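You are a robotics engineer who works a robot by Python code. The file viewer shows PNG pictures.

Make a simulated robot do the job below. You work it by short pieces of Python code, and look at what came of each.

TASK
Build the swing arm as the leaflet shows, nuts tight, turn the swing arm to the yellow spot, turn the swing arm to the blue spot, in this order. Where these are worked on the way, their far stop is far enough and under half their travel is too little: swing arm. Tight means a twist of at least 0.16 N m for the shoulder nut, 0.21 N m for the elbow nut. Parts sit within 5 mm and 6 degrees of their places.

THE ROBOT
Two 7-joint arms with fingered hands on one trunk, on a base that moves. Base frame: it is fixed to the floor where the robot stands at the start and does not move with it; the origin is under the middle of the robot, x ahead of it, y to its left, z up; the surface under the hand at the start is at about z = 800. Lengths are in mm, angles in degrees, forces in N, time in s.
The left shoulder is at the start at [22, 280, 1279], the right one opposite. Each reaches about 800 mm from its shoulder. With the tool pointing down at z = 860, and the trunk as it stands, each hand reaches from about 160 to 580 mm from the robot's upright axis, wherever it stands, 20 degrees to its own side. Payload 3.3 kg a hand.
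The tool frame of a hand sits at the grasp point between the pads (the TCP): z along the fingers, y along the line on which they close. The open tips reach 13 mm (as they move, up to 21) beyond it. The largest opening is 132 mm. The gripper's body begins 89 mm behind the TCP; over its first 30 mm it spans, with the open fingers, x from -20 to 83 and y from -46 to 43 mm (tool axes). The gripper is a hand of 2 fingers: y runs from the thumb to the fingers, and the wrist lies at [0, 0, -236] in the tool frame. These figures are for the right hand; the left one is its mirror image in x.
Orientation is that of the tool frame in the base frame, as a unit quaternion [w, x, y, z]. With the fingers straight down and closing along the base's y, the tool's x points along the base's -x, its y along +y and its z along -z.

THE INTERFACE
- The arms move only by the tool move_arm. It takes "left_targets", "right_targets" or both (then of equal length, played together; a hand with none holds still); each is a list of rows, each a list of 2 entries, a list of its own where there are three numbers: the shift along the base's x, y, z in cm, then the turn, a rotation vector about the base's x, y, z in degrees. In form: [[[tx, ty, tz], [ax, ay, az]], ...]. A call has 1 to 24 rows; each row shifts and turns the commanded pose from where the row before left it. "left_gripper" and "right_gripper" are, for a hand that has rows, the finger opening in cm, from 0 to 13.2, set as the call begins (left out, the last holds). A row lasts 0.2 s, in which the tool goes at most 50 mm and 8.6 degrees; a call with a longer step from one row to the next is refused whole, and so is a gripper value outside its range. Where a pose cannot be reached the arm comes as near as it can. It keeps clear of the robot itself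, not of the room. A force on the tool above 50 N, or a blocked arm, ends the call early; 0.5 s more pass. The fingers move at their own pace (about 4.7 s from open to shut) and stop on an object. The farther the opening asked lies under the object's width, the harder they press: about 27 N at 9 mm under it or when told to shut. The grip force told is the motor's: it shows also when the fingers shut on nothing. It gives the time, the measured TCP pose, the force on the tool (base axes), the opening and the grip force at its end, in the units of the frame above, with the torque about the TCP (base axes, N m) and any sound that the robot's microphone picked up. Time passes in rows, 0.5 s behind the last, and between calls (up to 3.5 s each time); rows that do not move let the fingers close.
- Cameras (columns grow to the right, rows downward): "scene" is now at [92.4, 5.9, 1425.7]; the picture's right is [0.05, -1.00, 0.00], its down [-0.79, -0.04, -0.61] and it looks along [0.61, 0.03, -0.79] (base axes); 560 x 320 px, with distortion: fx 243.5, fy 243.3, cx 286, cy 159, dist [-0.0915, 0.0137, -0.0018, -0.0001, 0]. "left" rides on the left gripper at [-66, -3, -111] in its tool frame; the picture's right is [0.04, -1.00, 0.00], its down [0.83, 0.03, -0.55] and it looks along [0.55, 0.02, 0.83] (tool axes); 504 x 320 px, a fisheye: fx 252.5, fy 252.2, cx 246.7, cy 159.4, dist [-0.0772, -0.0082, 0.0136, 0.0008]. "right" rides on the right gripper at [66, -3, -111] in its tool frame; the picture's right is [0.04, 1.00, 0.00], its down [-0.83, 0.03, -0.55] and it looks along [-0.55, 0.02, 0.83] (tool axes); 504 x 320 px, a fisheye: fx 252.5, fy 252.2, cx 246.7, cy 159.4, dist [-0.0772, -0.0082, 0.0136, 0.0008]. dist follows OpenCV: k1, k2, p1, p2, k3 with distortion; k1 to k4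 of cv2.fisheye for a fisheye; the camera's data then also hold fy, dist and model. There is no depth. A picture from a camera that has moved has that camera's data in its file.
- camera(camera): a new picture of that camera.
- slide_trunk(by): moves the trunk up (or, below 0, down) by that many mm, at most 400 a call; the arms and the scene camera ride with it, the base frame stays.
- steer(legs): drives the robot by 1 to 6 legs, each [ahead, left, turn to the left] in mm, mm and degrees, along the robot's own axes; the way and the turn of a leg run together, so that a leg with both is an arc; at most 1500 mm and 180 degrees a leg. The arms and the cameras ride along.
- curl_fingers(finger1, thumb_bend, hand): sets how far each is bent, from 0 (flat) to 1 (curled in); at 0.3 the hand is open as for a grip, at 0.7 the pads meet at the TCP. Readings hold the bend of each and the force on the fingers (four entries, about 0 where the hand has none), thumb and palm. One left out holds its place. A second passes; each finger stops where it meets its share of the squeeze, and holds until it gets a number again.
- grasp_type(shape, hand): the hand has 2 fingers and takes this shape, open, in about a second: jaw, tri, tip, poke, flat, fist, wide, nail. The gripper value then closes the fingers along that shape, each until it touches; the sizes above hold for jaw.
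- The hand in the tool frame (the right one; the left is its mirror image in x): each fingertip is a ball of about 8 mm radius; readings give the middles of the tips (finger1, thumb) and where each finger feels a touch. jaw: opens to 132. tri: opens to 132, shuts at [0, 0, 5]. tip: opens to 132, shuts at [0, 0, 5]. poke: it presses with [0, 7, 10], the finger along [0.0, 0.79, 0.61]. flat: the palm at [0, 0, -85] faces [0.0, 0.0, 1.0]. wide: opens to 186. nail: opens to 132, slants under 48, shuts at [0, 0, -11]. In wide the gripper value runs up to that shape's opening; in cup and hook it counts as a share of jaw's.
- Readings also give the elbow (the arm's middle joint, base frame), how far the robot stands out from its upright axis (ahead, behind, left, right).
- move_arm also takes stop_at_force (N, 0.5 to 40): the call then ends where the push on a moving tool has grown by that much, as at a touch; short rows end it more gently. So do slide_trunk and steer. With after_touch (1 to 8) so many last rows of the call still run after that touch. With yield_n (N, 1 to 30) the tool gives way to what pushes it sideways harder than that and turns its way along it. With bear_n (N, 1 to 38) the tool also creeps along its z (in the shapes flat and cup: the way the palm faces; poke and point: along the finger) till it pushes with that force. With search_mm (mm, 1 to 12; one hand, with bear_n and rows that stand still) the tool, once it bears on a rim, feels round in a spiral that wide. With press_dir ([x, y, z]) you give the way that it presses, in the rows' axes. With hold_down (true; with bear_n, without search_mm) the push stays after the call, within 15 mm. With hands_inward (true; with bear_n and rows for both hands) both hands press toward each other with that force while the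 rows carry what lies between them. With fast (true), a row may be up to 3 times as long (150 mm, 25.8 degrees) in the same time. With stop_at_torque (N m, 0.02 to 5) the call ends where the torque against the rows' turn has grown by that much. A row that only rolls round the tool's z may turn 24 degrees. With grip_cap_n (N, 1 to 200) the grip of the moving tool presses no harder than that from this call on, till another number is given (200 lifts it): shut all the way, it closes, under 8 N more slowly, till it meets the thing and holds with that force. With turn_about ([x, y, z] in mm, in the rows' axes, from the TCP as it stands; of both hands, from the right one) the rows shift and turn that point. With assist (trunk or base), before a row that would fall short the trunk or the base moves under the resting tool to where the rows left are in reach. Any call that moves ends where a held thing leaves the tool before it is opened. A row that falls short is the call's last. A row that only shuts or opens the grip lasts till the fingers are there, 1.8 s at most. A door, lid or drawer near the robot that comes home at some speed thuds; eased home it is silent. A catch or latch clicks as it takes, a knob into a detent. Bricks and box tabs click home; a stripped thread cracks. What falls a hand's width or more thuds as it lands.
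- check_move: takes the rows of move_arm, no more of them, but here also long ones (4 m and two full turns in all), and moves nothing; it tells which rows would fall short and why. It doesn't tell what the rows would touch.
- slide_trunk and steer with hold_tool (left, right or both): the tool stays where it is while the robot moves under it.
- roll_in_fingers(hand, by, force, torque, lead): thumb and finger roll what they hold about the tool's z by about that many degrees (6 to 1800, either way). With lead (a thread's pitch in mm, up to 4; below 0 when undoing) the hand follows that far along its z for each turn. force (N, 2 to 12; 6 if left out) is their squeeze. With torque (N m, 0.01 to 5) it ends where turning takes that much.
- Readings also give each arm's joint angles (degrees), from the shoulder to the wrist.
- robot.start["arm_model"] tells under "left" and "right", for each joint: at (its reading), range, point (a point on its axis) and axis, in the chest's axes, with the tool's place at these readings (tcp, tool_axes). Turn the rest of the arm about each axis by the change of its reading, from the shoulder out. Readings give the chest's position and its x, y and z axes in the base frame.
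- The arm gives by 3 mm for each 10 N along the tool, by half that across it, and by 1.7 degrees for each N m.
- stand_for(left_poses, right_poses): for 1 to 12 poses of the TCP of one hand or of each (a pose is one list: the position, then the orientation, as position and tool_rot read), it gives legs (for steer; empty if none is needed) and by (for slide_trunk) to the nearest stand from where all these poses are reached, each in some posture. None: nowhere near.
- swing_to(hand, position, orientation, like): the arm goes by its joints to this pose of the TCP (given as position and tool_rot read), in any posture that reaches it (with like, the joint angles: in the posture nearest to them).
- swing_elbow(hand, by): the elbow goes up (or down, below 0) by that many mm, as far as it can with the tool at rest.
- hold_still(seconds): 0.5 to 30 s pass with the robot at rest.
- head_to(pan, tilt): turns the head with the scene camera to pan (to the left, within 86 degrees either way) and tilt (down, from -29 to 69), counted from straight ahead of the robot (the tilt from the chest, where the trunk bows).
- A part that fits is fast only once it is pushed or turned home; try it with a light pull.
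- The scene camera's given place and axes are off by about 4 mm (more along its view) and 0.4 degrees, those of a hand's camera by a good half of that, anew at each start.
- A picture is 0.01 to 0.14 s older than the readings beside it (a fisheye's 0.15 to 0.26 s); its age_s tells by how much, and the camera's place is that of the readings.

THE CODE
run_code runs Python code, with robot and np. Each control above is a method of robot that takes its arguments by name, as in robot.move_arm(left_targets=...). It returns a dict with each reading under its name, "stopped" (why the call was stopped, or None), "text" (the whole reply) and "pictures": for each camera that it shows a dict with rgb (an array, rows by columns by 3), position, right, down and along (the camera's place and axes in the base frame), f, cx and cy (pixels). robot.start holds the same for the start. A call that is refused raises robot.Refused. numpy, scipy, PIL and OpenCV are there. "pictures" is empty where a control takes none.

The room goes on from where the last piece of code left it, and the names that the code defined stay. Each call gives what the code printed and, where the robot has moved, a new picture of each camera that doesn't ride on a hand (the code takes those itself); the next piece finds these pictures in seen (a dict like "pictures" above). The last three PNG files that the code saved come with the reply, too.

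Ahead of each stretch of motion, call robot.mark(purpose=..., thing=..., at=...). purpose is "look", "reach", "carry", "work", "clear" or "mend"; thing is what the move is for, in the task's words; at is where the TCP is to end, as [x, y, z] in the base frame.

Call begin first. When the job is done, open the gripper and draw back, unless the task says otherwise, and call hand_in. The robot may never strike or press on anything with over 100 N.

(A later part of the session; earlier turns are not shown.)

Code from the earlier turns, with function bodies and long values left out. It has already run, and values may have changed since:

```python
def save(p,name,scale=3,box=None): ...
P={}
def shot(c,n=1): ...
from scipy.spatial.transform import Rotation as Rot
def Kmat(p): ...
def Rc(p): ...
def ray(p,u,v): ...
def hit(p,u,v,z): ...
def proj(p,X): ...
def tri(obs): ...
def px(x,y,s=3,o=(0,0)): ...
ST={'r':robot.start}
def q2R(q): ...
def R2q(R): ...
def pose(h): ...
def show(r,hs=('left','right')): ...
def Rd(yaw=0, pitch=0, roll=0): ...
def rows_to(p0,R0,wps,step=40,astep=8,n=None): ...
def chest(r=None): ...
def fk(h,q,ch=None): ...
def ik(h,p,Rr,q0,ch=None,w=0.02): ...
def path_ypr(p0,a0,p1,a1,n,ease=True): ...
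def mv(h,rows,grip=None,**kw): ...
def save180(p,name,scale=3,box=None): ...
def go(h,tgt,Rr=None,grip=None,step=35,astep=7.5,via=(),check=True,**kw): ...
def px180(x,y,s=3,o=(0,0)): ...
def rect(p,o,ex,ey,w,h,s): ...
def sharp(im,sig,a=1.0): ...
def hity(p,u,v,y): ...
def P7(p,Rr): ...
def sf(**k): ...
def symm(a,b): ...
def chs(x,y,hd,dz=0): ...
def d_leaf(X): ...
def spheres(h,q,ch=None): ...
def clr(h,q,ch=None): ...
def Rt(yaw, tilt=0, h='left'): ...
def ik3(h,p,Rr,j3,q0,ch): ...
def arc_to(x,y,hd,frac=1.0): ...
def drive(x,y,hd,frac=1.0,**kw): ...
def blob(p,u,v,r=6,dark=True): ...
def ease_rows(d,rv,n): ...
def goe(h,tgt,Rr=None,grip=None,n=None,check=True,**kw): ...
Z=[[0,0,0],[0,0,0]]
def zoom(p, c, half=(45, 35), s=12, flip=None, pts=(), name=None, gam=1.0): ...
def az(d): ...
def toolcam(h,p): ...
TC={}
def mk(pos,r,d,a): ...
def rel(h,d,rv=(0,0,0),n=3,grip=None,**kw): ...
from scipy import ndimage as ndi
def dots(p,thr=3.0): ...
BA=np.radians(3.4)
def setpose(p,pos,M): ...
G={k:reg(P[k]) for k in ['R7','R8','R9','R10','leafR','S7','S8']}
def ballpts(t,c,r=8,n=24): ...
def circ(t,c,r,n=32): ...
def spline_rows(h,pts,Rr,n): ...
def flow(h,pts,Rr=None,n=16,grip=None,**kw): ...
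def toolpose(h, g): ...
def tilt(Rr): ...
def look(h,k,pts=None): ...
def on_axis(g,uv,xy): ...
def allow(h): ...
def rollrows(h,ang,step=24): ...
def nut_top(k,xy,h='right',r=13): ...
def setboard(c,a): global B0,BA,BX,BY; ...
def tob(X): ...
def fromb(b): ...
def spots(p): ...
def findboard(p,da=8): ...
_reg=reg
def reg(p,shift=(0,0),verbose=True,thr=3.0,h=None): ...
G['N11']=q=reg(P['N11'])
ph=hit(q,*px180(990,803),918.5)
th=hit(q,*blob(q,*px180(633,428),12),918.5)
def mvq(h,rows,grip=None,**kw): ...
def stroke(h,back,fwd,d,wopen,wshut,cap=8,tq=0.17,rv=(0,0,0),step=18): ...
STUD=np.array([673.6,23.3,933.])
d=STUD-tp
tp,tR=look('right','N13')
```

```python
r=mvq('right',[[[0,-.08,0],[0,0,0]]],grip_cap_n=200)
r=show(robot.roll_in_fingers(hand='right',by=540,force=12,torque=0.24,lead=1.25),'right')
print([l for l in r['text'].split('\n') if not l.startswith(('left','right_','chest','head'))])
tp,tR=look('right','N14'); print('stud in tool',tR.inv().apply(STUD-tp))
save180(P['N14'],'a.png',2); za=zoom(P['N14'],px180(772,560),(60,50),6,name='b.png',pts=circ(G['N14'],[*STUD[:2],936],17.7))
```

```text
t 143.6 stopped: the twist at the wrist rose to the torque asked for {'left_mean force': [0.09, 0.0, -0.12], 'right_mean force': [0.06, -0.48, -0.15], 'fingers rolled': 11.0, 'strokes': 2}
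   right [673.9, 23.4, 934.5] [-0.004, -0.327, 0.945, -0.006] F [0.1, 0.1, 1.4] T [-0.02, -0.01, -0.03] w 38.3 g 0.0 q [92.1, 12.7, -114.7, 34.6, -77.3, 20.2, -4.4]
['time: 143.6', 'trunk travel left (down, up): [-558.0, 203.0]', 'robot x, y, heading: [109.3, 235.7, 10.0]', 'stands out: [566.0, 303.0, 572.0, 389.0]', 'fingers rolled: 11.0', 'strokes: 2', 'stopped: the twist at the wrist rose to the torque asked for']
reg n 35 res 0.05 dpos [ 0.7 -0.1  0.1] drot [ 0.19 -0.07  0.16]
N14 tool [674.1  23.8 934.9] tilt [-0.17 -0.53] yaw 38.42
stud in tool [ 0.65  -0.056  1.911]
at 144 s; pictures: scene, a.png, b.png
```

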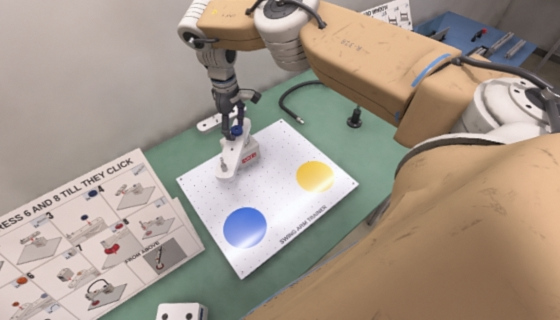

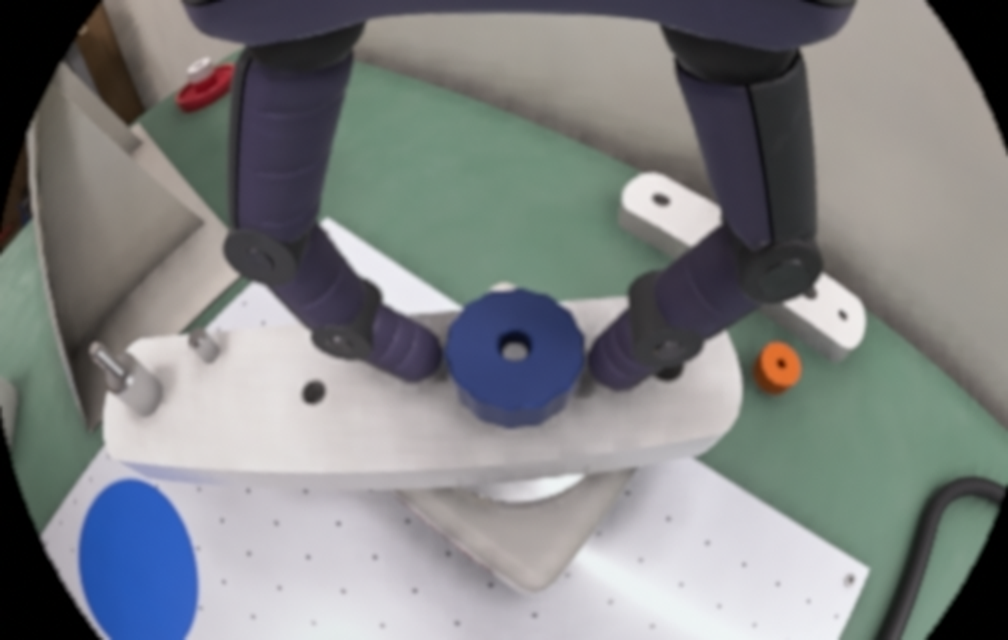

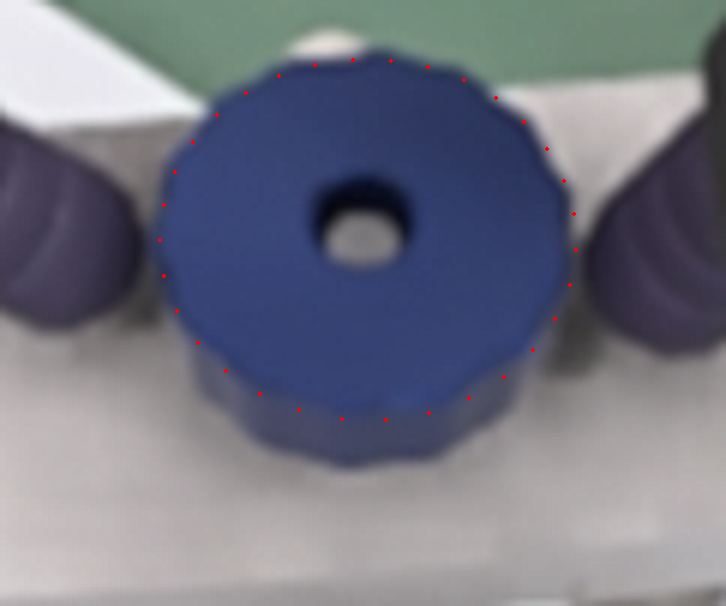

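```python
def multi(X0,keys,rmm,dark=True,verbose=True):
    obs=[]
    for k in keys:
        g=G[k]; uv=proj(g,X0)[0]; r=g['f']*rmm/np.linalg.norm(np.array(X0)-g['position'])*1.25+2.5
        obs.append((g,*blob(g,*uv,r,dark)))
    X,e=tri(obs)
    if verbose: print(X,[x.tolist() for x in e])
    return X
print('tail hole'); multi([707,-7,918.5],['N4','N11','N13'],5.5)
print('pin hole'); multi([629.5,64.5,918.5],['N4','N14','R12'],4)
def edge_circle(g,c,r,arcs=None,chan=None,w=4,n=72):
    # subpixel edge points around the projected circle
    im=g['rgb'].astype(float); im=im.mean(2) if chan is None else chan(im); th=np.linspace(0,2*np.pi,n,endpoint=False); out=[]
    for a in th:
        rr=np.linspace(r-w,r+w,41); uv=proj(g,np.array(c)+np.outer(rr,[np.cos(a),np.sin(a),0]))
        v=ndi.map_coordinates(im,[uv[:,1],uv[:,0]],order=3); d=abs(np.gradient(v)); i=d.argmax(); out.append([*uv[i],d[i],a])
    return np.array(out)
E={k:edge_circle(G[k],[673.7,23.3,937],17.6,chan=lambda im:np.sqrt(im[...,0]),w=2) for k in ['N11','N13','N14']}
for k,e in E.items():
    a0=np.arctan2(*(np.array(STUD)-G[k]['position'])[1::-1]); e=e[np.cos(e[:,3]-a0)>.35]; E[k]=e
print('hole ctr',tri([(G['N11'],*px180(771,524)),(G['N13'],*px180(778,520.5)),(G['N14'],*za(362,222))]))
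print('orange'); NO=multi([813,-60,818],['R7','N7','N13','N14'],3.5)
print('fore rod hole'); F1=multi([864,68,820],['R7','N7','N11','N14'],6.5)
print('fore elbow hole'); F2=multi([869,-52,820],['R7','N7','N11','N13'],8)
print('fore pin hole'); F3=multi([870,-82,820],['R7','N7','N13','N14'],4)
print(az(F1-F2),np.linalg.norm(F1-F2),np.linalg.norm(F3-F2))
print('leaf base corner',tri([(reg(P['R6']),*px180(463,712)),(G['N13'],*px180(499,318))]))
G['R6']=reg(P['R6'])
print('foot',tri([(G['R6'],*blob(G['R6'],*px180(1021,234),6)),(G['N4'],*px180(1369,229))]))
print('table back',hit(G['N13'],*px180(900,185),802),hit(G['N13'],*px180(1400,655),802),hit(G['R7'],*px180(1243,900),802))
```

```text
tail hole
[706.7  -7.4 918.3] [[-0.4, -0.5], [-1.2, -0.2], [-0.4, 0.6]]
pin hole
[629.7  64.4 919. ] [[0.0, 0.1], [-0.2, -0.2], [-0.2, 0.2]]
hole ctr (array([673.5,  23.3, 937.6]), [array([-0.8, -0.6]), array([0.1, 0. ]), array([-0.9,  0.5])])
orange
[816.9 -58.6 818.2] [[-0.2, -0.0], [-0.1, 0.2], [-0.0, 0.0], [0.3, -0.0]]
fore rod hole
[878.2  66.4 819.4] [[-0.1, -0.0], [0.3, 0.1], [-0.3, 0.1], [0.3, 0.0]]
fore elbow hole
[883.6 -53.6 818.9] [[-0.3, 0.1], [0.1, 0.1], [-0.4, -0.1], [0.0, 0.1]]
fore pin hole
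[884.8 -85.7 819.2] [[-0.3, 0.0], [-0.1, 0.3], [0.0, 0.0], [0.3, -0.1]]
92.57657183026882 120.12247916189543 32.12382293563454
reg n 60 res 0.08 dpos [ 1.1 -0.4  0.2] drot [ 0.16 -0.03  0.08]
leaf base corner (array([664.1, 257. , 802.8]), [array([0. , 0.1]), array([-0., -0.])])
reg n 60 res 0.08 dpos [ 1.1 -0.4  0.2] drot [ 0.16 -0.03  0.08]
foot (array([754. , 615. , 844.2]), [array([-0.3, -0.5]), array([0.2, 0.4])])
table back [900.794 239.84  802.   ] [ 928.404 -142.049  802.   ] [ 928.7   -101.062  802.   ]
at 144 s; pictures: none, as the robot has not moved
```

```python
def knurl(k,c,r,chan=lambda im:np.sqrt(im[...,0])):
    g=G[k]; e=edge_circle(g,c,r,chan=chan,w=2,n=240); a0=np.arctan2(*(np.array(c)-g['position'])[1::-1]); e=e[np.cos(e[:,3]-a0)>.45]
    X=np.array([hit(g,u,v,c[2]) for u,v in e[:,:2]])-c; rr=np.hypot(X[:,0],X[:,1]); a=e[:,3]
    M=np.c_[a*0+1,np.cos(a),np.sin(a),np.cos(16*a),np.sin(16*a)]; s=np.linalg.lstsq(M,rr,rcond=None)[0]
    return round(float(np.hypot(s[3],s[4])),2),round(float(np.degrees(np.arctan2(s[4],s[3]))/16),1)
for k in ['N12','N13','N14']: print(k,knurl(k,np.array([673.6,23.3,937.2]),17.6))
poses={'fore':([881.5,-10,815],Rd(92.6)),'foreup':([870,-10,900],Rd(92.6)),'nutO':([817,-58.6,815],Rd(92))}
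for st in [(120,170,55,-100),(120,170,60,-100),(120,170,60,-60),(120,200,60,-100),(120,200,65,-60)]:
    ch=chs(*st); print(st)
    for n,(p,Rr) in poses.items():
        q,e=ik3('right',p,Rr,-120,[90,60,-120,50,-60,20,-40],ch); print('  ',n,q,e)
```

```text
N12 (0.08, -1.8)
N13 (0.15, -1.0)
N14 (0.13, -8.2)
(120, 170, 55, -100)
   fore [  80.   55. -147.   13.  -54.   59.  -56.] 0.5
   foreup [ 104.   59. -147.   20.  -79.   45.  -75.] 1.5
   nutO [ 100.   86. -120.   57.  -73.   12.  -64.] 0.0
(120, 170, 60, -100)
   fore [  80.   64. -135.   14.  -63.   51.  -67.] 0.4
   foreup [ 111.   70. -140.   23.  -84.   31.  -80.] 0.3
   nutO [ 106.   96. -120.   58.  -77.    6.  -69.] 0.0
(120, 170, 60, -60)
   fore [  67.   62. -132.   12.  -51.   55.  -57.] 0.2
   foreup [  94.   69. -124.   17.  -81.   30.  -82.] 0.2
   nutO [  88.   92. -120.   59.  -61.   16.  -61.] 0.0
(120, 200, 60, -100)
   fore [  74.   65. -138.   10.  -59.   58.  -67.] 0.3
   foreup [ 107.   69. -146.   16.  -83.   41.  -86.] 1.1
   nutO [ 107.   98. -120.   53.  -77.    7.  -75.] 0.0
(120, 200, 65, -60)
   fore [  59.   74. -120.   18.  -51.   51.  -62.] 0.0
   foreup [  93.   78. -125.   13.  -82.   32.  -90.] 0.3
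   nutO [  81.  102. -120.   58.  -56.   21.  -64.] 0.0
at 144 s; pictures: none, as the robot has not moved
```

```python
G['S1']=P['S1']
za=zoom(P['Lpark'],px180(150,560),(50,25),12,name='a.png'); zb=zoom(P['S1'],(280,125),(60,50),8,name='b.png'); save180(P['N5'],'c.png')
q=G['R7']
print('fore edges',[hit(q,*px180(*a),819.2).round(1) for a in [(1114,720),(1222,720),(1165,929),(1135,494)]])
```

```text
fore edges [array([853. , -15. , 819.2]), array([908. , -18.2, 819.2]), array([ 876.3, -105.7,  819.2]), array([877.9,  92.8, 819.2])]
at 144 s; pictures: a.png, b.png, c.png
```

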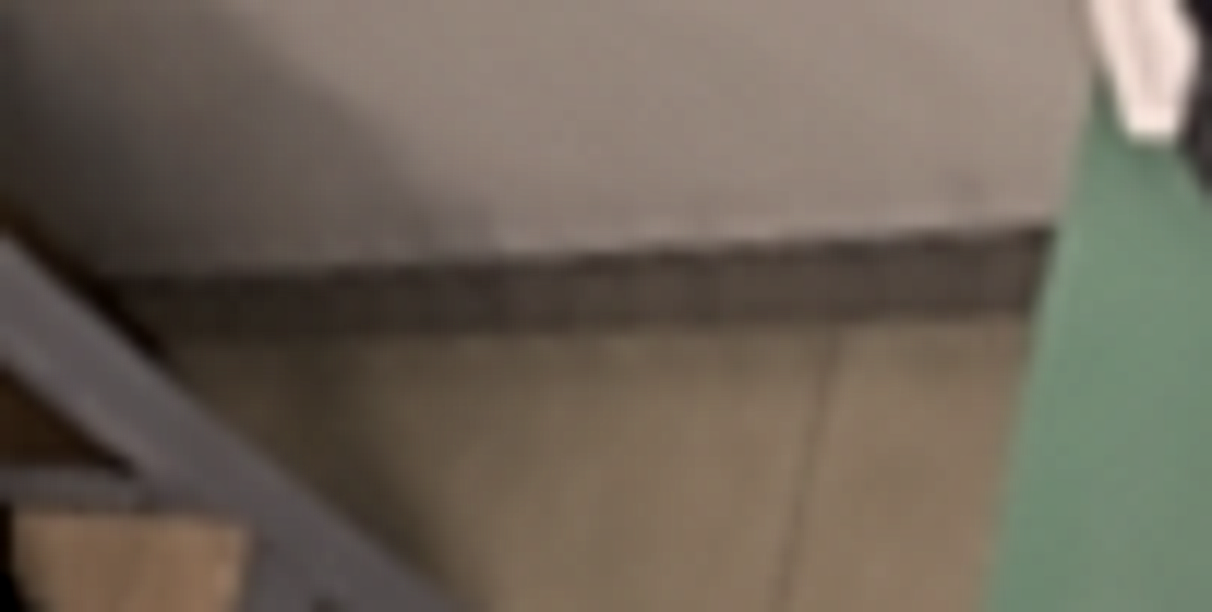

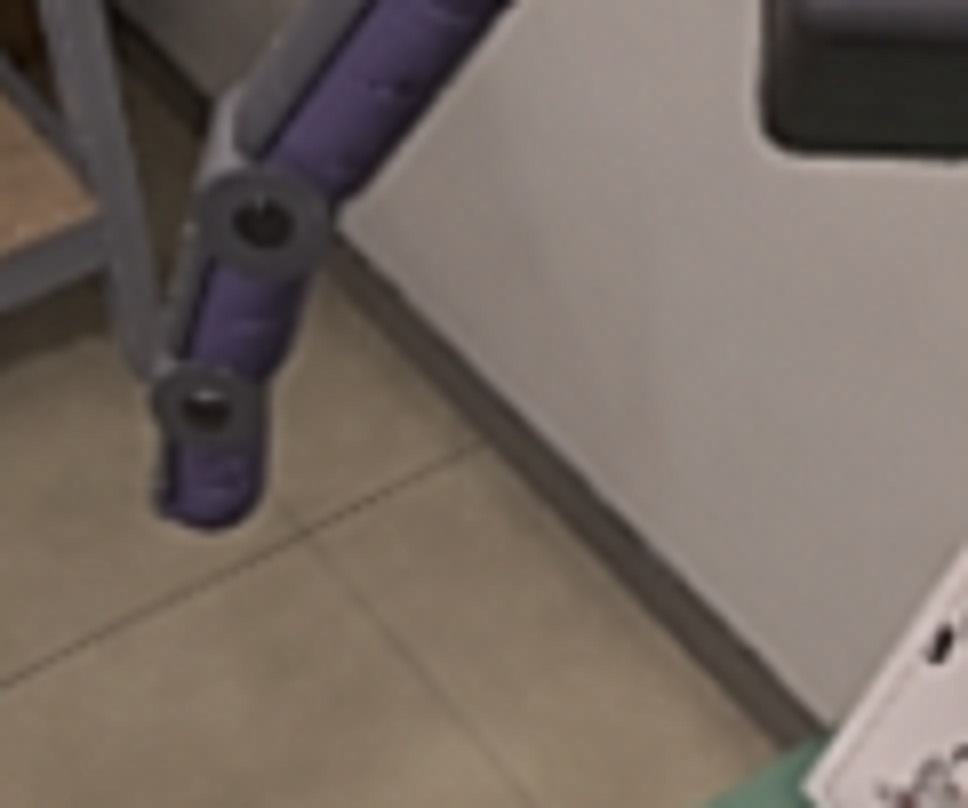

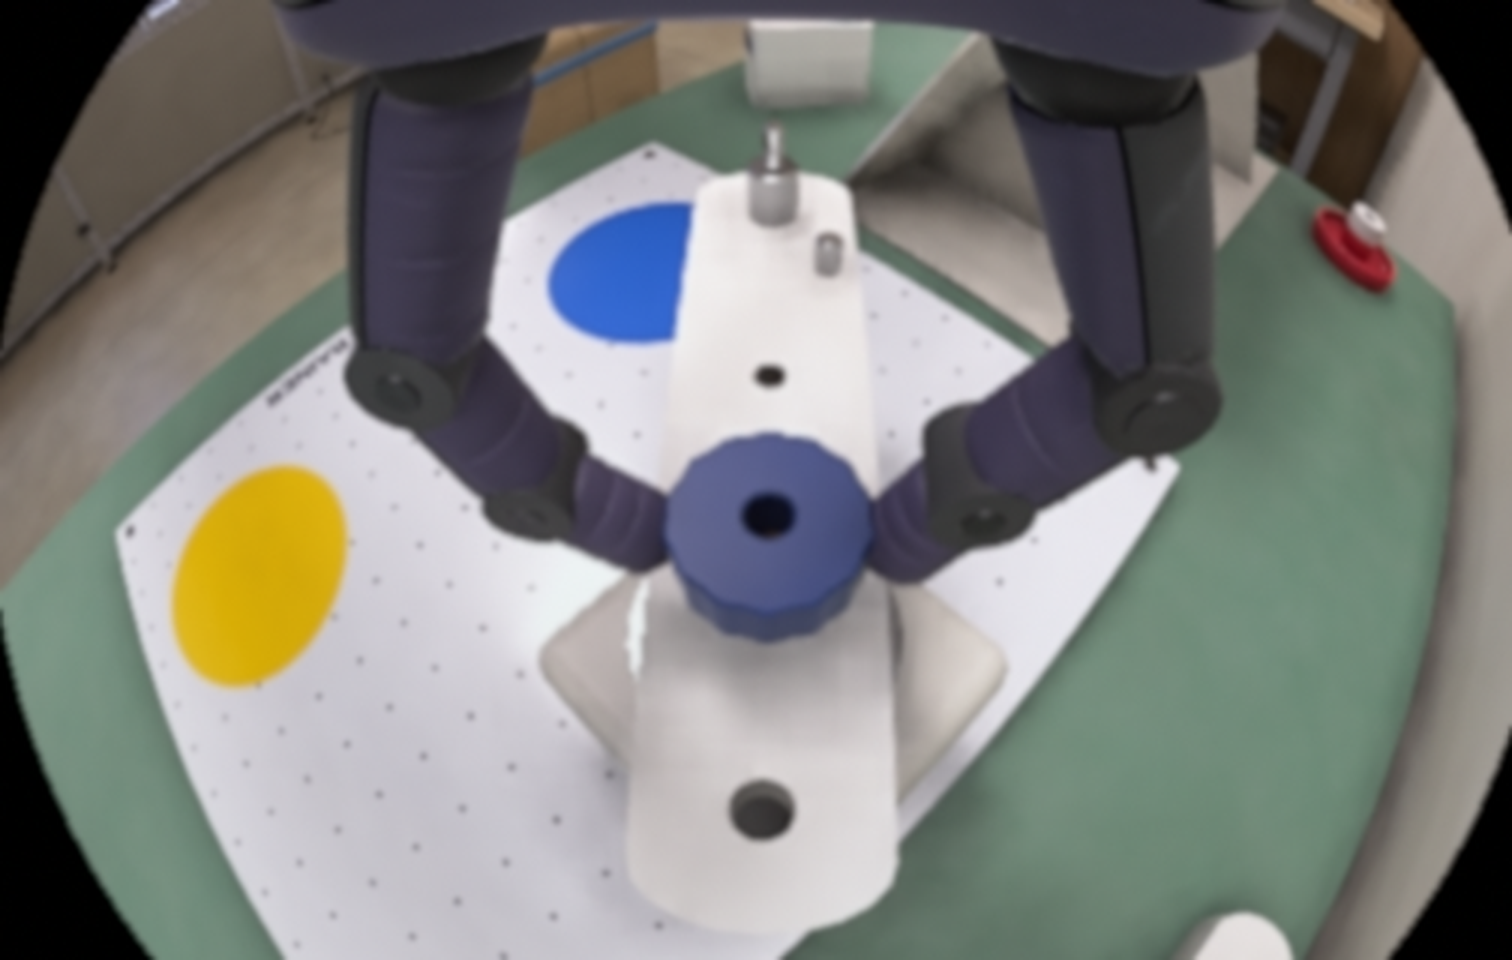

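```python
def wallx(X): return round(float(X[0]+(X[1]+8)*np.tan(np.radians(3.4))),1)
for a in [(300,338),(700,330),(1000,315)]: X=hit(G['Lpark'],*za(*a),0); print('L',X.round(),wallx(X))
for a in [(350,305),(560,520),(760,725)]: X=hit(P['S1'],*zb(*a),0); print('S',X.round(),wallx(X))
for k,a in [('R2',(1003,390)),('R2',(1021,230))]: X=hit(P[k],*px180(*a),0); print(k,X.round(),wallx(X))
for k,a in [('N5',(1455,305)),('N5',(1440,560)),('N5',(1315,940)),('N13',(900,185)),('N13',(1400,655)),('R6',(1190,500)),('R6',(1040,940))]: X=hit(G[k],*px180(*a),801); print('table',k,X.round(),wallx(X))
t=toolcam('right',P['R4'])
def hitx(p,u,v,x):
    d=ray(p,u,v); o=np.array(p['position']); return o+d*(x-o[0])/d[0]
for w,pts in [(132,[(283,355),(1273,385)]),(91,[(278,350),(1297,375)]),(68.7,[(291,355),(1279,380)]),(45,[(324,372),(1247,398)])]:
    print(w,[hitx(t,*px180(*a),10).round(1) for a in pts])
zoom(P['R2'],px180(1020,350),(25,60),8,name='a.png')
```

```text
L [ 800. 2237.    0.] 933.7
L [ 827. 1729.    0.] 930.6
L [ 846. 1452.    0.] 932.8
S [ 825. 1829.    0.] 934.5
S [ 854. 1444.   -0.] 939.8
S [ 876. 1138.    0.] 944.3
R2 [ 871. 1482.    0.] 959.7
R2 [ 829. 2125.    0.] 956.2
table N5 [883. 711. 801.] 925.9
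table N5 [901. 350. 801.] 922.7
table N5 [917. 109. 801.] 924.4
table N13 [902. 241. 801.] 916.7
table N13 [ 930. -143.  801.] 921.6
table R6 [897. 529. 801.] 928.9
table R6 [910. 300. 801.] 928.5
132 [array([ 10. ,  64.5, -53.9]), array([ 10. , -64.3, -53.9])]
91 [array([ 10. ,  64.9, -54.9]), array([ 10. , -67.3, -56.4])]
68.7 [array([ 10. ,  63. , -53.8]), array([ 10. , -64.7, -55. ])]
45 [array([ 10. ,  58.9, -50. ]), array([ 10. , -61.2, -50.8])]
at 144 s; pictures: a.png
```

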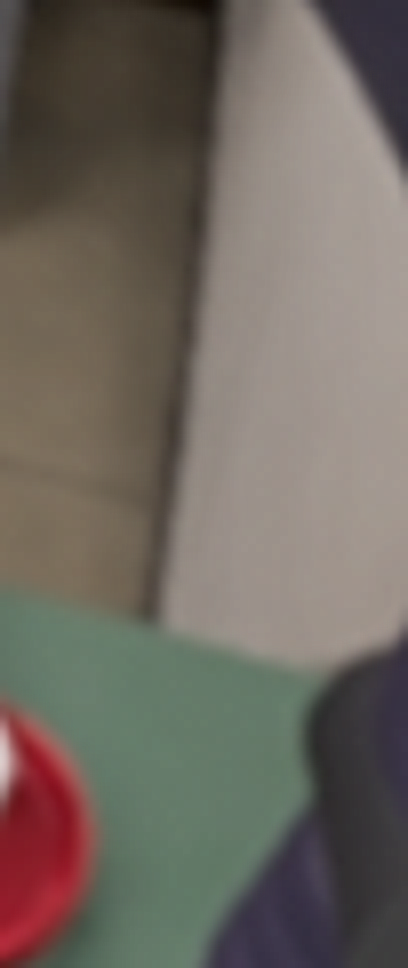

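```python
poses={'fore':([881.5,-8,815],Rd(92.6)),'foreup':([850,-8,900],Rd(92.6)),'mid':([720,60,985],Rd(120)),'nutO':([817,-58.6,815],Rd(92)),'place':([535,122,932],Rd(167)),'placeup':([535,122,980],Rd(167)),'elbow':([579,112,960],Rd(100)),'hold':([680,10,975],Rd(92))}
ch=chs(138,-60,65,-55)
for n,(p,Rr) in poses.items():
    q,e=ik3('right',p,Rr,-125,[100,50,-125,70,-60,20,-40],ch); print('  ',n,q,e,clr('right',q,ch))
robot.mark(purpose='clear',thing='shoulder nut',at=[680,10,975])
r=flow('right',[[674,23,960],[680,10,977]],Rd(70),n=7,grip=59)
robot.mark(purpose='reach',thing='forearm',at=[881,-8,816])
r=drive(138,-60,65,hold_tool='right')
```

```text
fore [  78.   47. -133.   18.  -57.   45.  -39.] 0.2 259
   foreup [ 105.   64. -125.   55.  -75.   18.  -37.] 0.0 300
   mid [ 127.   62. -128.   95.  -84.   16.  -26.] 0.0 174
   nutO [  94.   75. -125.   72.  -60.   10.  -28.] 0.0 309
   place [ 117.   40. -125.  121.  -65.    9.  -25.] 0.0 99
   placeup [ 126.   40. -125.  122.  -67.   17.  -24.] 0.0 109
   elbow [ 122.   47. -125.  118.  -71.   14.   32.] 0.0 103
   hold [ 140.   71. -138.  116.  -84.   13.   12.] 0.1 206
t 145.3 stopped: None {"right joints allow a turn about the tool's z of": [210.0, -160.0]}
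   right [678.7, 10.8, 977.6] [0.001, -0.572, 0.82, 0.001] F [-0.3, -0.2, -0.4] T [0.02, 0.03, 0.01] w 58.4 g 0.2 q [101.9, 15.6, -128.6, 45.6, -70.6, 32.4, -28.0]
t 153.6 stopped: None {}
   left [-41.5, 347.5, 1069.9] [0.0, 0.844, 0.537, -0.002] F [0.0, -0.8, 0.1] T [0.04, 0.02, 0.03] w 131.9 g 0.0 q [138.3, 53.1, -125.9, 131.8, -75.4, 22.8, 72.8]
   right [678.3, 13.2, 977.5] [0.003, -0.575, 0.818, 0.002] F [-0.3, 0.5, -0.8] T [0.0, -0.02, 0.01] w 58.4 g 0.2 q [111.5, 76.2, -113.0, 116.4, -85.0, 2.9, 34.3]
   leg [-163. -262.   55.] base [142.3, -61.1, 64.8] chest [143.5, -56.3, 1274.7]
at 154 s; pictures: scene
```

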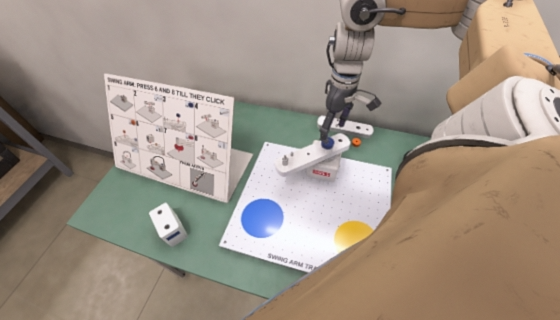

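```python
r=flow('right',[[775,2,960],[860,-8,915]],Rd(92.6),n=11)
r=show(robot.slide_trunk(by=-50),'right'); print(r['chest position'],r['chest axes'])
tp,tR=look('right','F1'); save180(P['F1'],'a.png')
```

```text
t 156.9 stopped: None {"right joints allow a turn about the tool's z of": [220.0, -140.0]}
   right [860.0, -5.2, 914.7] [0.0, 0.722, -0.691, -0.001] F [0.7, -0.3, -0.4] T [-0.01, 0.03, 0.01] w 58.4 g 0.0 q [98.0, 62.7, -126.2, 52.4, -67.6, 20.4, -34.8]
t 158.2 stopped: None {}
   right [860.2, -7.1, 864.9] [0.0, 0.722, -0.691, -0.001] F [-0.2, 0.6, -0.5] T [0.01, 0.0, 0.02] w 58.4 g 0.0 q [83.7, 63.6, -94.7, 43.8, -79.7, 6.0, -46.6]
[142.9, -53.0, 1226.8] [[0.4208, 0.9069, -0.0207], [-0.9071, 0.4209, 0.001], [0.0096, 0.0183, 0.9998]]
reg n 23 res 0.08 dpos [ 1.   1.4 -1.4] drot [0.01 0.24 0.29]
F1 tool [860.5  -5.7 863.3] tilt [-0.36  0.14] yaw 92.85
at 158 s; pictures: scene, a.png
```

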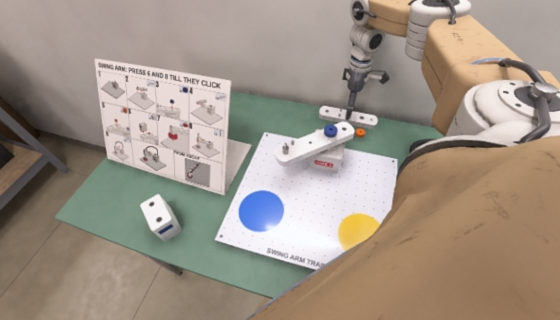

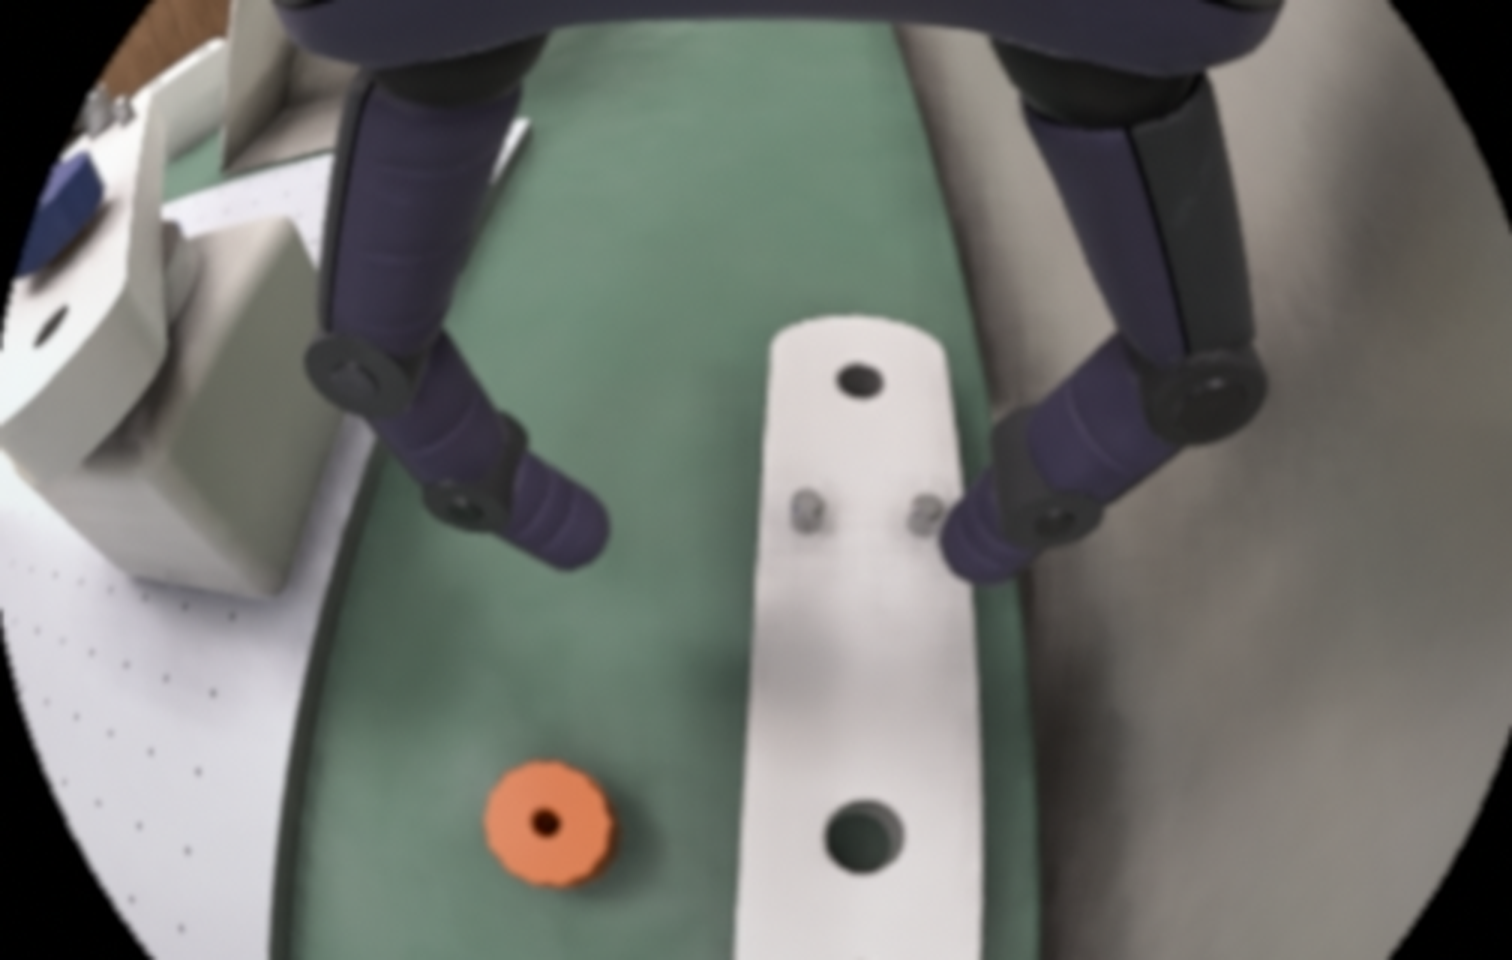

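```python
q=G['F1']
a=hit(q,*blob(q,*px180(860,381),12),819.2); b=hit(q,*px180(864.5,835.5),819.2); print(a,b,az(a-b),np.linalg.norm(a-b))
print([hit(q,*px180(*x),819.2).round(1) for x in [(750,680),(977,688),(856,315)]],hit(q,*px180(1036,700),801))
print('pins',[hit(q,*px180(*x),819.2).round(1) for x in [(806,518),(922,522)]])
print('orange',hit(q,*blob(q,*px180(545,822),9),818.2),np.linalg.norm(hit(q,*px180(484,822),818.2)-hit(q,*px180(613,824),818.2)))
e=(a-b)/np.linalg.norm(a-b); FG=b+44.5*e; print(FG)
def gor(h,k,tgt,Rr=None,**kw):
    # go to a target given in the board-registered frame of picture k
    tp,tR=toolpose(h,G[k]); pp,R0=pose(h)
    return goe(h,pp+np.array(tgt)-tp,None if Rr is None else Rr*tR.inv()*R0,**kw)
RF=Rd(92.6,3)
tg=np.array([FG[0]-1.5,FG[1],836.])
r=gor('right','F1',tg,RF,n=6,stop_at_force=3)
tp,tR=look('right','F2'); save180(P['F2'],'a.png')
```

```text
[877.622  66.578 819.2  ] [883.071 -53.113 819.2  ] 92.60632645153419 119.81514727024755
[array([856.5, -20. , 819.2]), array([906.5, -19. , 819.2]), array([876.4,  93. , 819.2])] [926.838 -15.935 801.   ]
pins [array([865.7,  21.8, 819.2]), array([893.9,  23. , 819.2])]
orange [816.457 -58.383 818.2  ] 29.42147954631499
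[881.047  -8.659 819.2  ]
t 160.2 stopped: stopped in row 6 (right hand): the force on the tool changed by as much as was asked; the commanded pose now lies on the row's line, as far along as the tool got {'right_touch': [None, [0.3, -67.5, -47.5]], "right joints allow a turn about the tool's z of": [240.0, -150.0], 'stopped in row 6 (right hand)': "the force on the tool changed by as much as was asked; the commanded pose now lies on the row's line, as far along as the tool got"}
   right [876.7, -9.5, 842.3] [-0.015, 0.723, -0.691, 0.017] F [-1.8, -0.5, -0.4] T [-0.03, -0.1, 0.0] w 57.8 g 0.0 q [79.9, 61.8, -95.5, 40.1, -74.0, 6.2, -47.7]
reg n 15 res 0.04 dpos [ 0.5  0.5 -0.8] drot [0.06 0.21 0.15]
F2 tool [876.3  -8.3 841.8] tilt [2.54 0.01] yaw 92.76
at 160 s; pictures: scene, a.png
```

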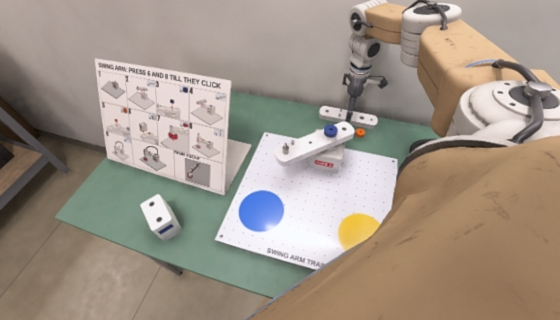

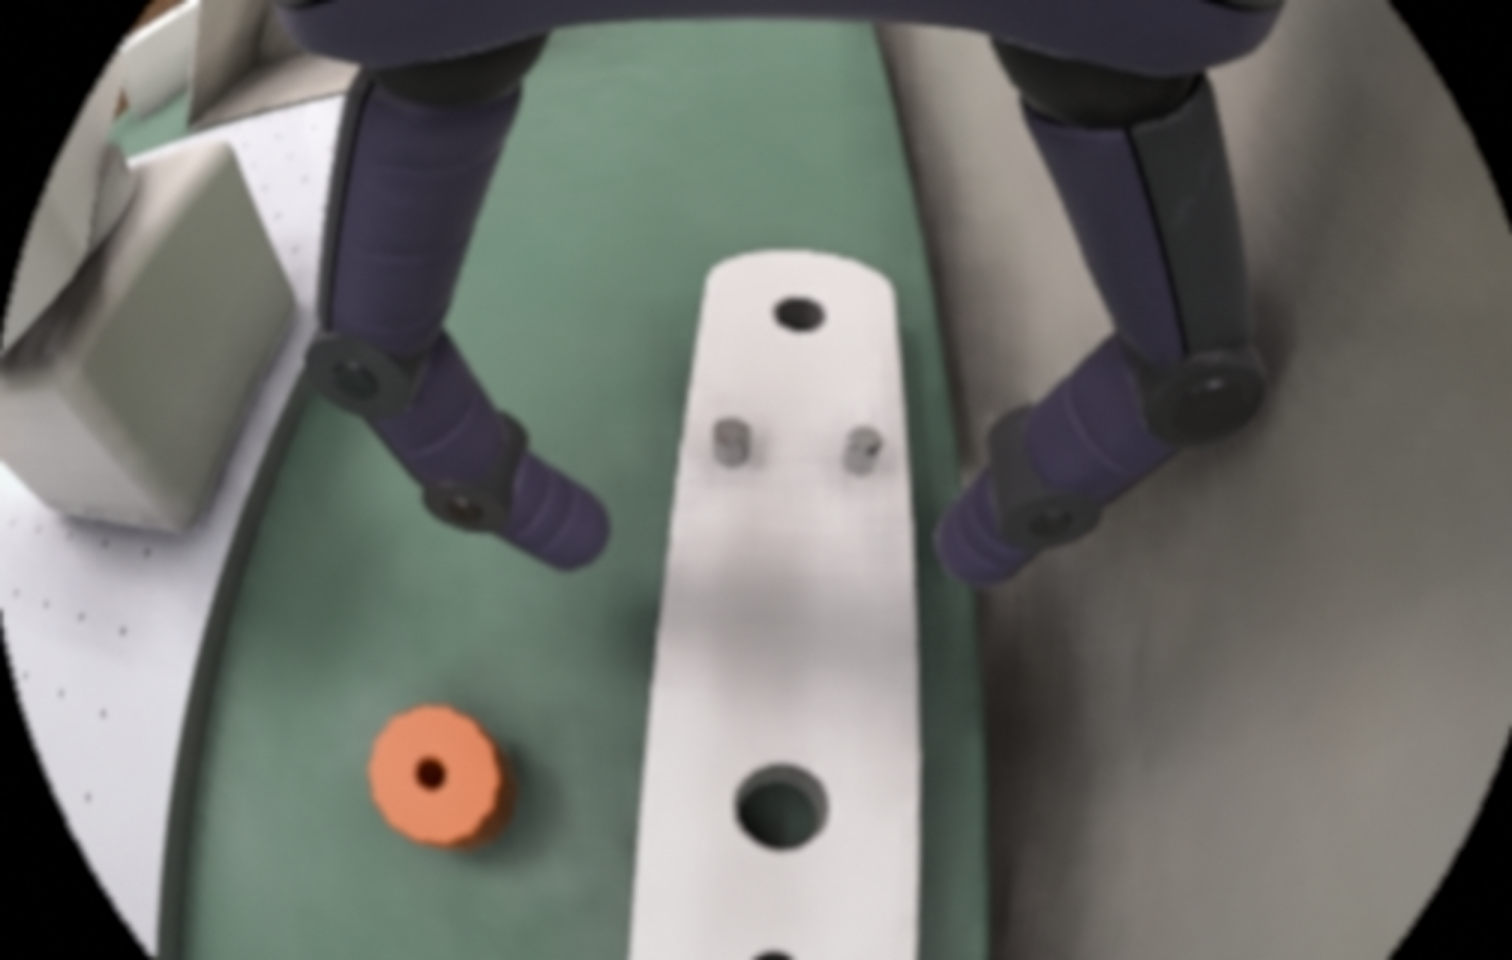

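```python
r=gor('right','F2',[868.8,-9.2,836],Rd(92.6,2),grip=80,n=3); print(r['right_fingertips'])
tp,tR=look('right','F3'); print([ (tp+tR.apply(f)).round(1) for f in r['right_fingertips']])
```

```text
t 161.2 stopped: None {"right joints allow a turn about the tool's z of": [230.0, -150.0]}
   right [868.5, -8.9, 836.8] [-0.015, 0.72, -0.694, 0.017] F [-0.3, -0.7, -0.8] T [0.01, 0.05, -0.01] w 82.3 g 0.1 q [78.2, 64.0, -93.6, 45.8, -73.4, 4.2, -44.0]
[[-0.3, 46.8, 4.7], [0.2, -51.1, 5.3]]
reg n 11 res 0.06 dpos [ 2.3  0.8 -0.1] drot [-0.09  0.03  0.2 ]
F3 tool [869.6  -8.9 836.5] tilt [ 2.62 -0.15] yaw 92.44
[array([823.1, -10.6, 829.7]), array([920.9,  -6.9, 833.5])]
at 161 s; pictures: scene
```

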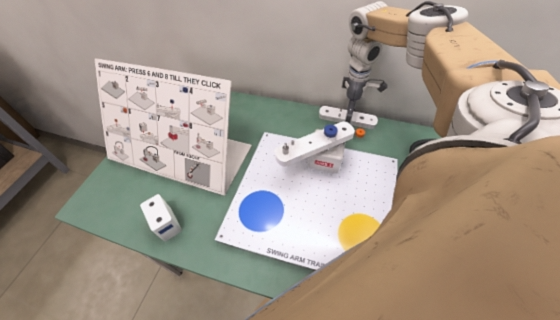

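```python
r=gor('right','F3',[867,-9.2,817.3],Rd(92.6,1.3),n=5,stop_at_force=4)
if not r['stopped']:
    r=mv('right',[Z]*3+[[[.15,0,0],[0,0,0]]]*4+[Z]*4,grip=30,grip_cap_n=200)
print(r['right_fingertips'])
tp,tR=look('right','F4'); save180(P['F4'],'a.png')
```

```text
t 162.6 stopped: None {"right joints allow a turn about the tool's z of": [250.0, -150.0]}
   right [865.9, -9.7, 817.4] [-0.007, 0.722, -0.691, 0.005] F [-1.1, 0.0, 0.0] T [0.02, -0.01, -0.01] w 82.4 g 0.0 q [75.4, 60.4, -95.1, 38.4, -71.1, 9.0, -47.5]
t 166.6 stopped: None {'left_mean force': [0.14, 0.24, -0.09], 'right_mean force': [-0.02, -0.18, 0.15], 'right_touch': [[0.5, 17.2, 4.7], [0.5, -31.6, 4.2]], "right joints allow a turn about the tool's z of": [250.0, -150.0]}
   right [872.2, -10.5, 817.3] [-0.007, 0.722, -0.691, 0.005] F [-0.1, 0.0, -0.1] T [-0.02, 0.0, 0.01] w 43.1 g 27.1 q [75.9, 58.2, -97.1, 33.0, -71.1, 11.5, -49.9]
[[0.3, 22.5, 4.3], [0.0, -38.1, 4.8]]
reg n 11 res 0.11 dpos [-0.7 -0.5 -1.1] drot [0.06 0.14 0.09]
F4 tool [871.8 -10.1 816. ] tilt [0.83 0.33] yaw 92.66
at 167 s; pictures: scene, a.png
```

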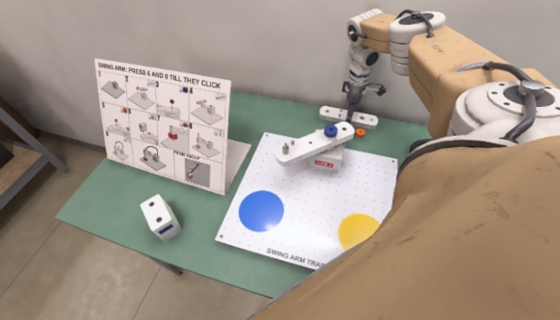

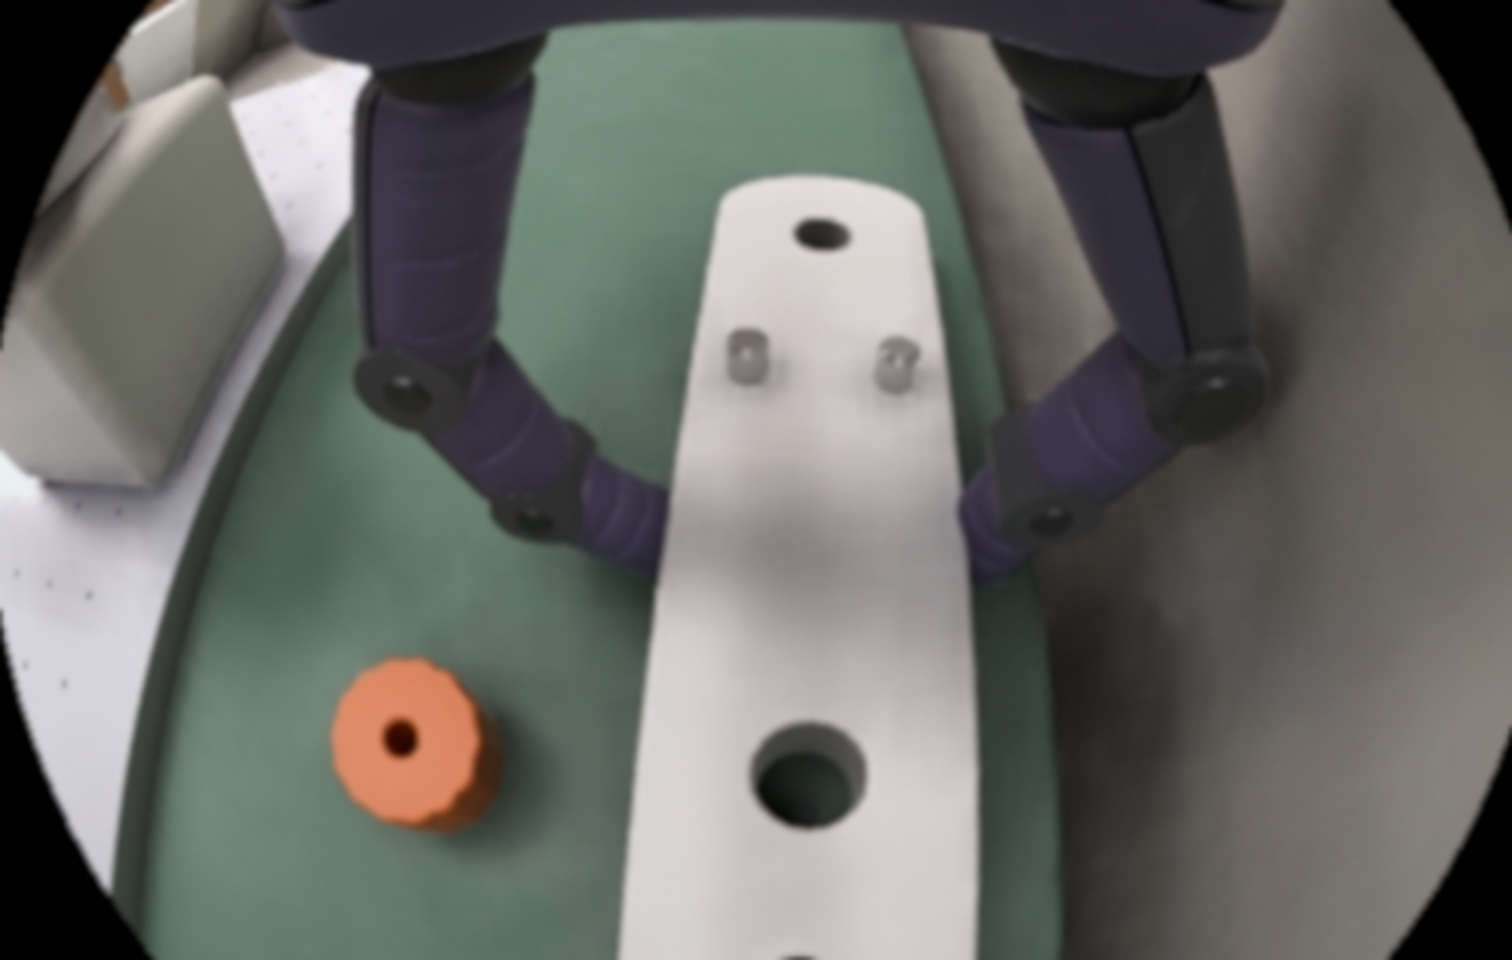

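```python
def simcam(h,p,Rr): return setpose(P['F4'],np.array(p)+Rr.apply(TC[h]['position']),Rr.as_matrix()@Rc(TC[h]))
def to180(uv): uv=np.atleast_2d(uv); return (np.c_[503.5-uv[:,0],319.5-uv[:,1]]*3).round()
def u2(a): return np.array([np.cos(np.radians(a)),np.sin(np.radians(a)),0])
EL=np.array([*STUD[:2],918.6])+130*u2(137.2); EP=EL-32*u2(167.2)
for pos,yaw in [([680,70,985],135),([660,80,985],135),([640,90,985],135)]:
    print(pos,yaw,to180(proj(simcam('right',pos,Rd(yaw)),[EL,EL+[0,0,33],EP,EP+[0,0,10]])).tolist())
```

```text
[680, 70, 985] 135 [[655.0, 351.0], [642.0, 276.0], [698.0, 417.0], [695.0, 396.0]]
[660, 80, 985] 135 [[668.0, 402.0], [655.0, 326.0], [716.0, 476.0], [713.0, 456.0]]
[640, 90, 985] 135 [[683.0, 459.0], [671.0, 384.0], [736.0, 543.0], [734.0, 524.0]]
at 167 s; pictures: none, as the robot has not moved
```

```python
print(to180(proj(simcam('right',[675,85,985],Rd(130)),[EL,EL+[0,0,33],EP,EP+[0,0,10]])).tolist())
robot.mark(purpose='carry',thing='forearm',at=[533,114,932])
r=flow('right',[[858,-8,865],[790,35,968],[675,85,985]],Rd(130),n=16)
tp,tR=look('right','F5'); save180(P['F5'],'a.png'); za=zoom(P['F5'],px180(600,350),(40,36),12,name='b.png')
```

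```text
[[602.0, 395.0], [582.0, 320.0], [651.0, 463.0], [646.0, 442.0]]
t 170.9 stopped: None {'right_touch': [[-0.1, 17.9, 5.2], [0.0, -32.1, 3.2]], "right joints allow a turn about the tool's z of": [190.0, -150.0]}
   right [674.8, 86.4, 985.1] [0.001, 0.906, -0.424, 0.001] F [0.3, -0.1, -1.0] T [-0.02, -0.02, 0.0] w 42.7 g 27.2 q [126.9, 58.1, -126.2, 106.0, -80.5, 15.9, -21.5]
reg n 67 res 0.06 dpos [-0.2 -0.5  0.8] drot [0.04 0.15 0.17]
F5 tool [674.8  85.4 986.5] tilt [-0.13 -0.01] yaw 130.05
at 171 s; pictures: scene, a.png, b.png
```

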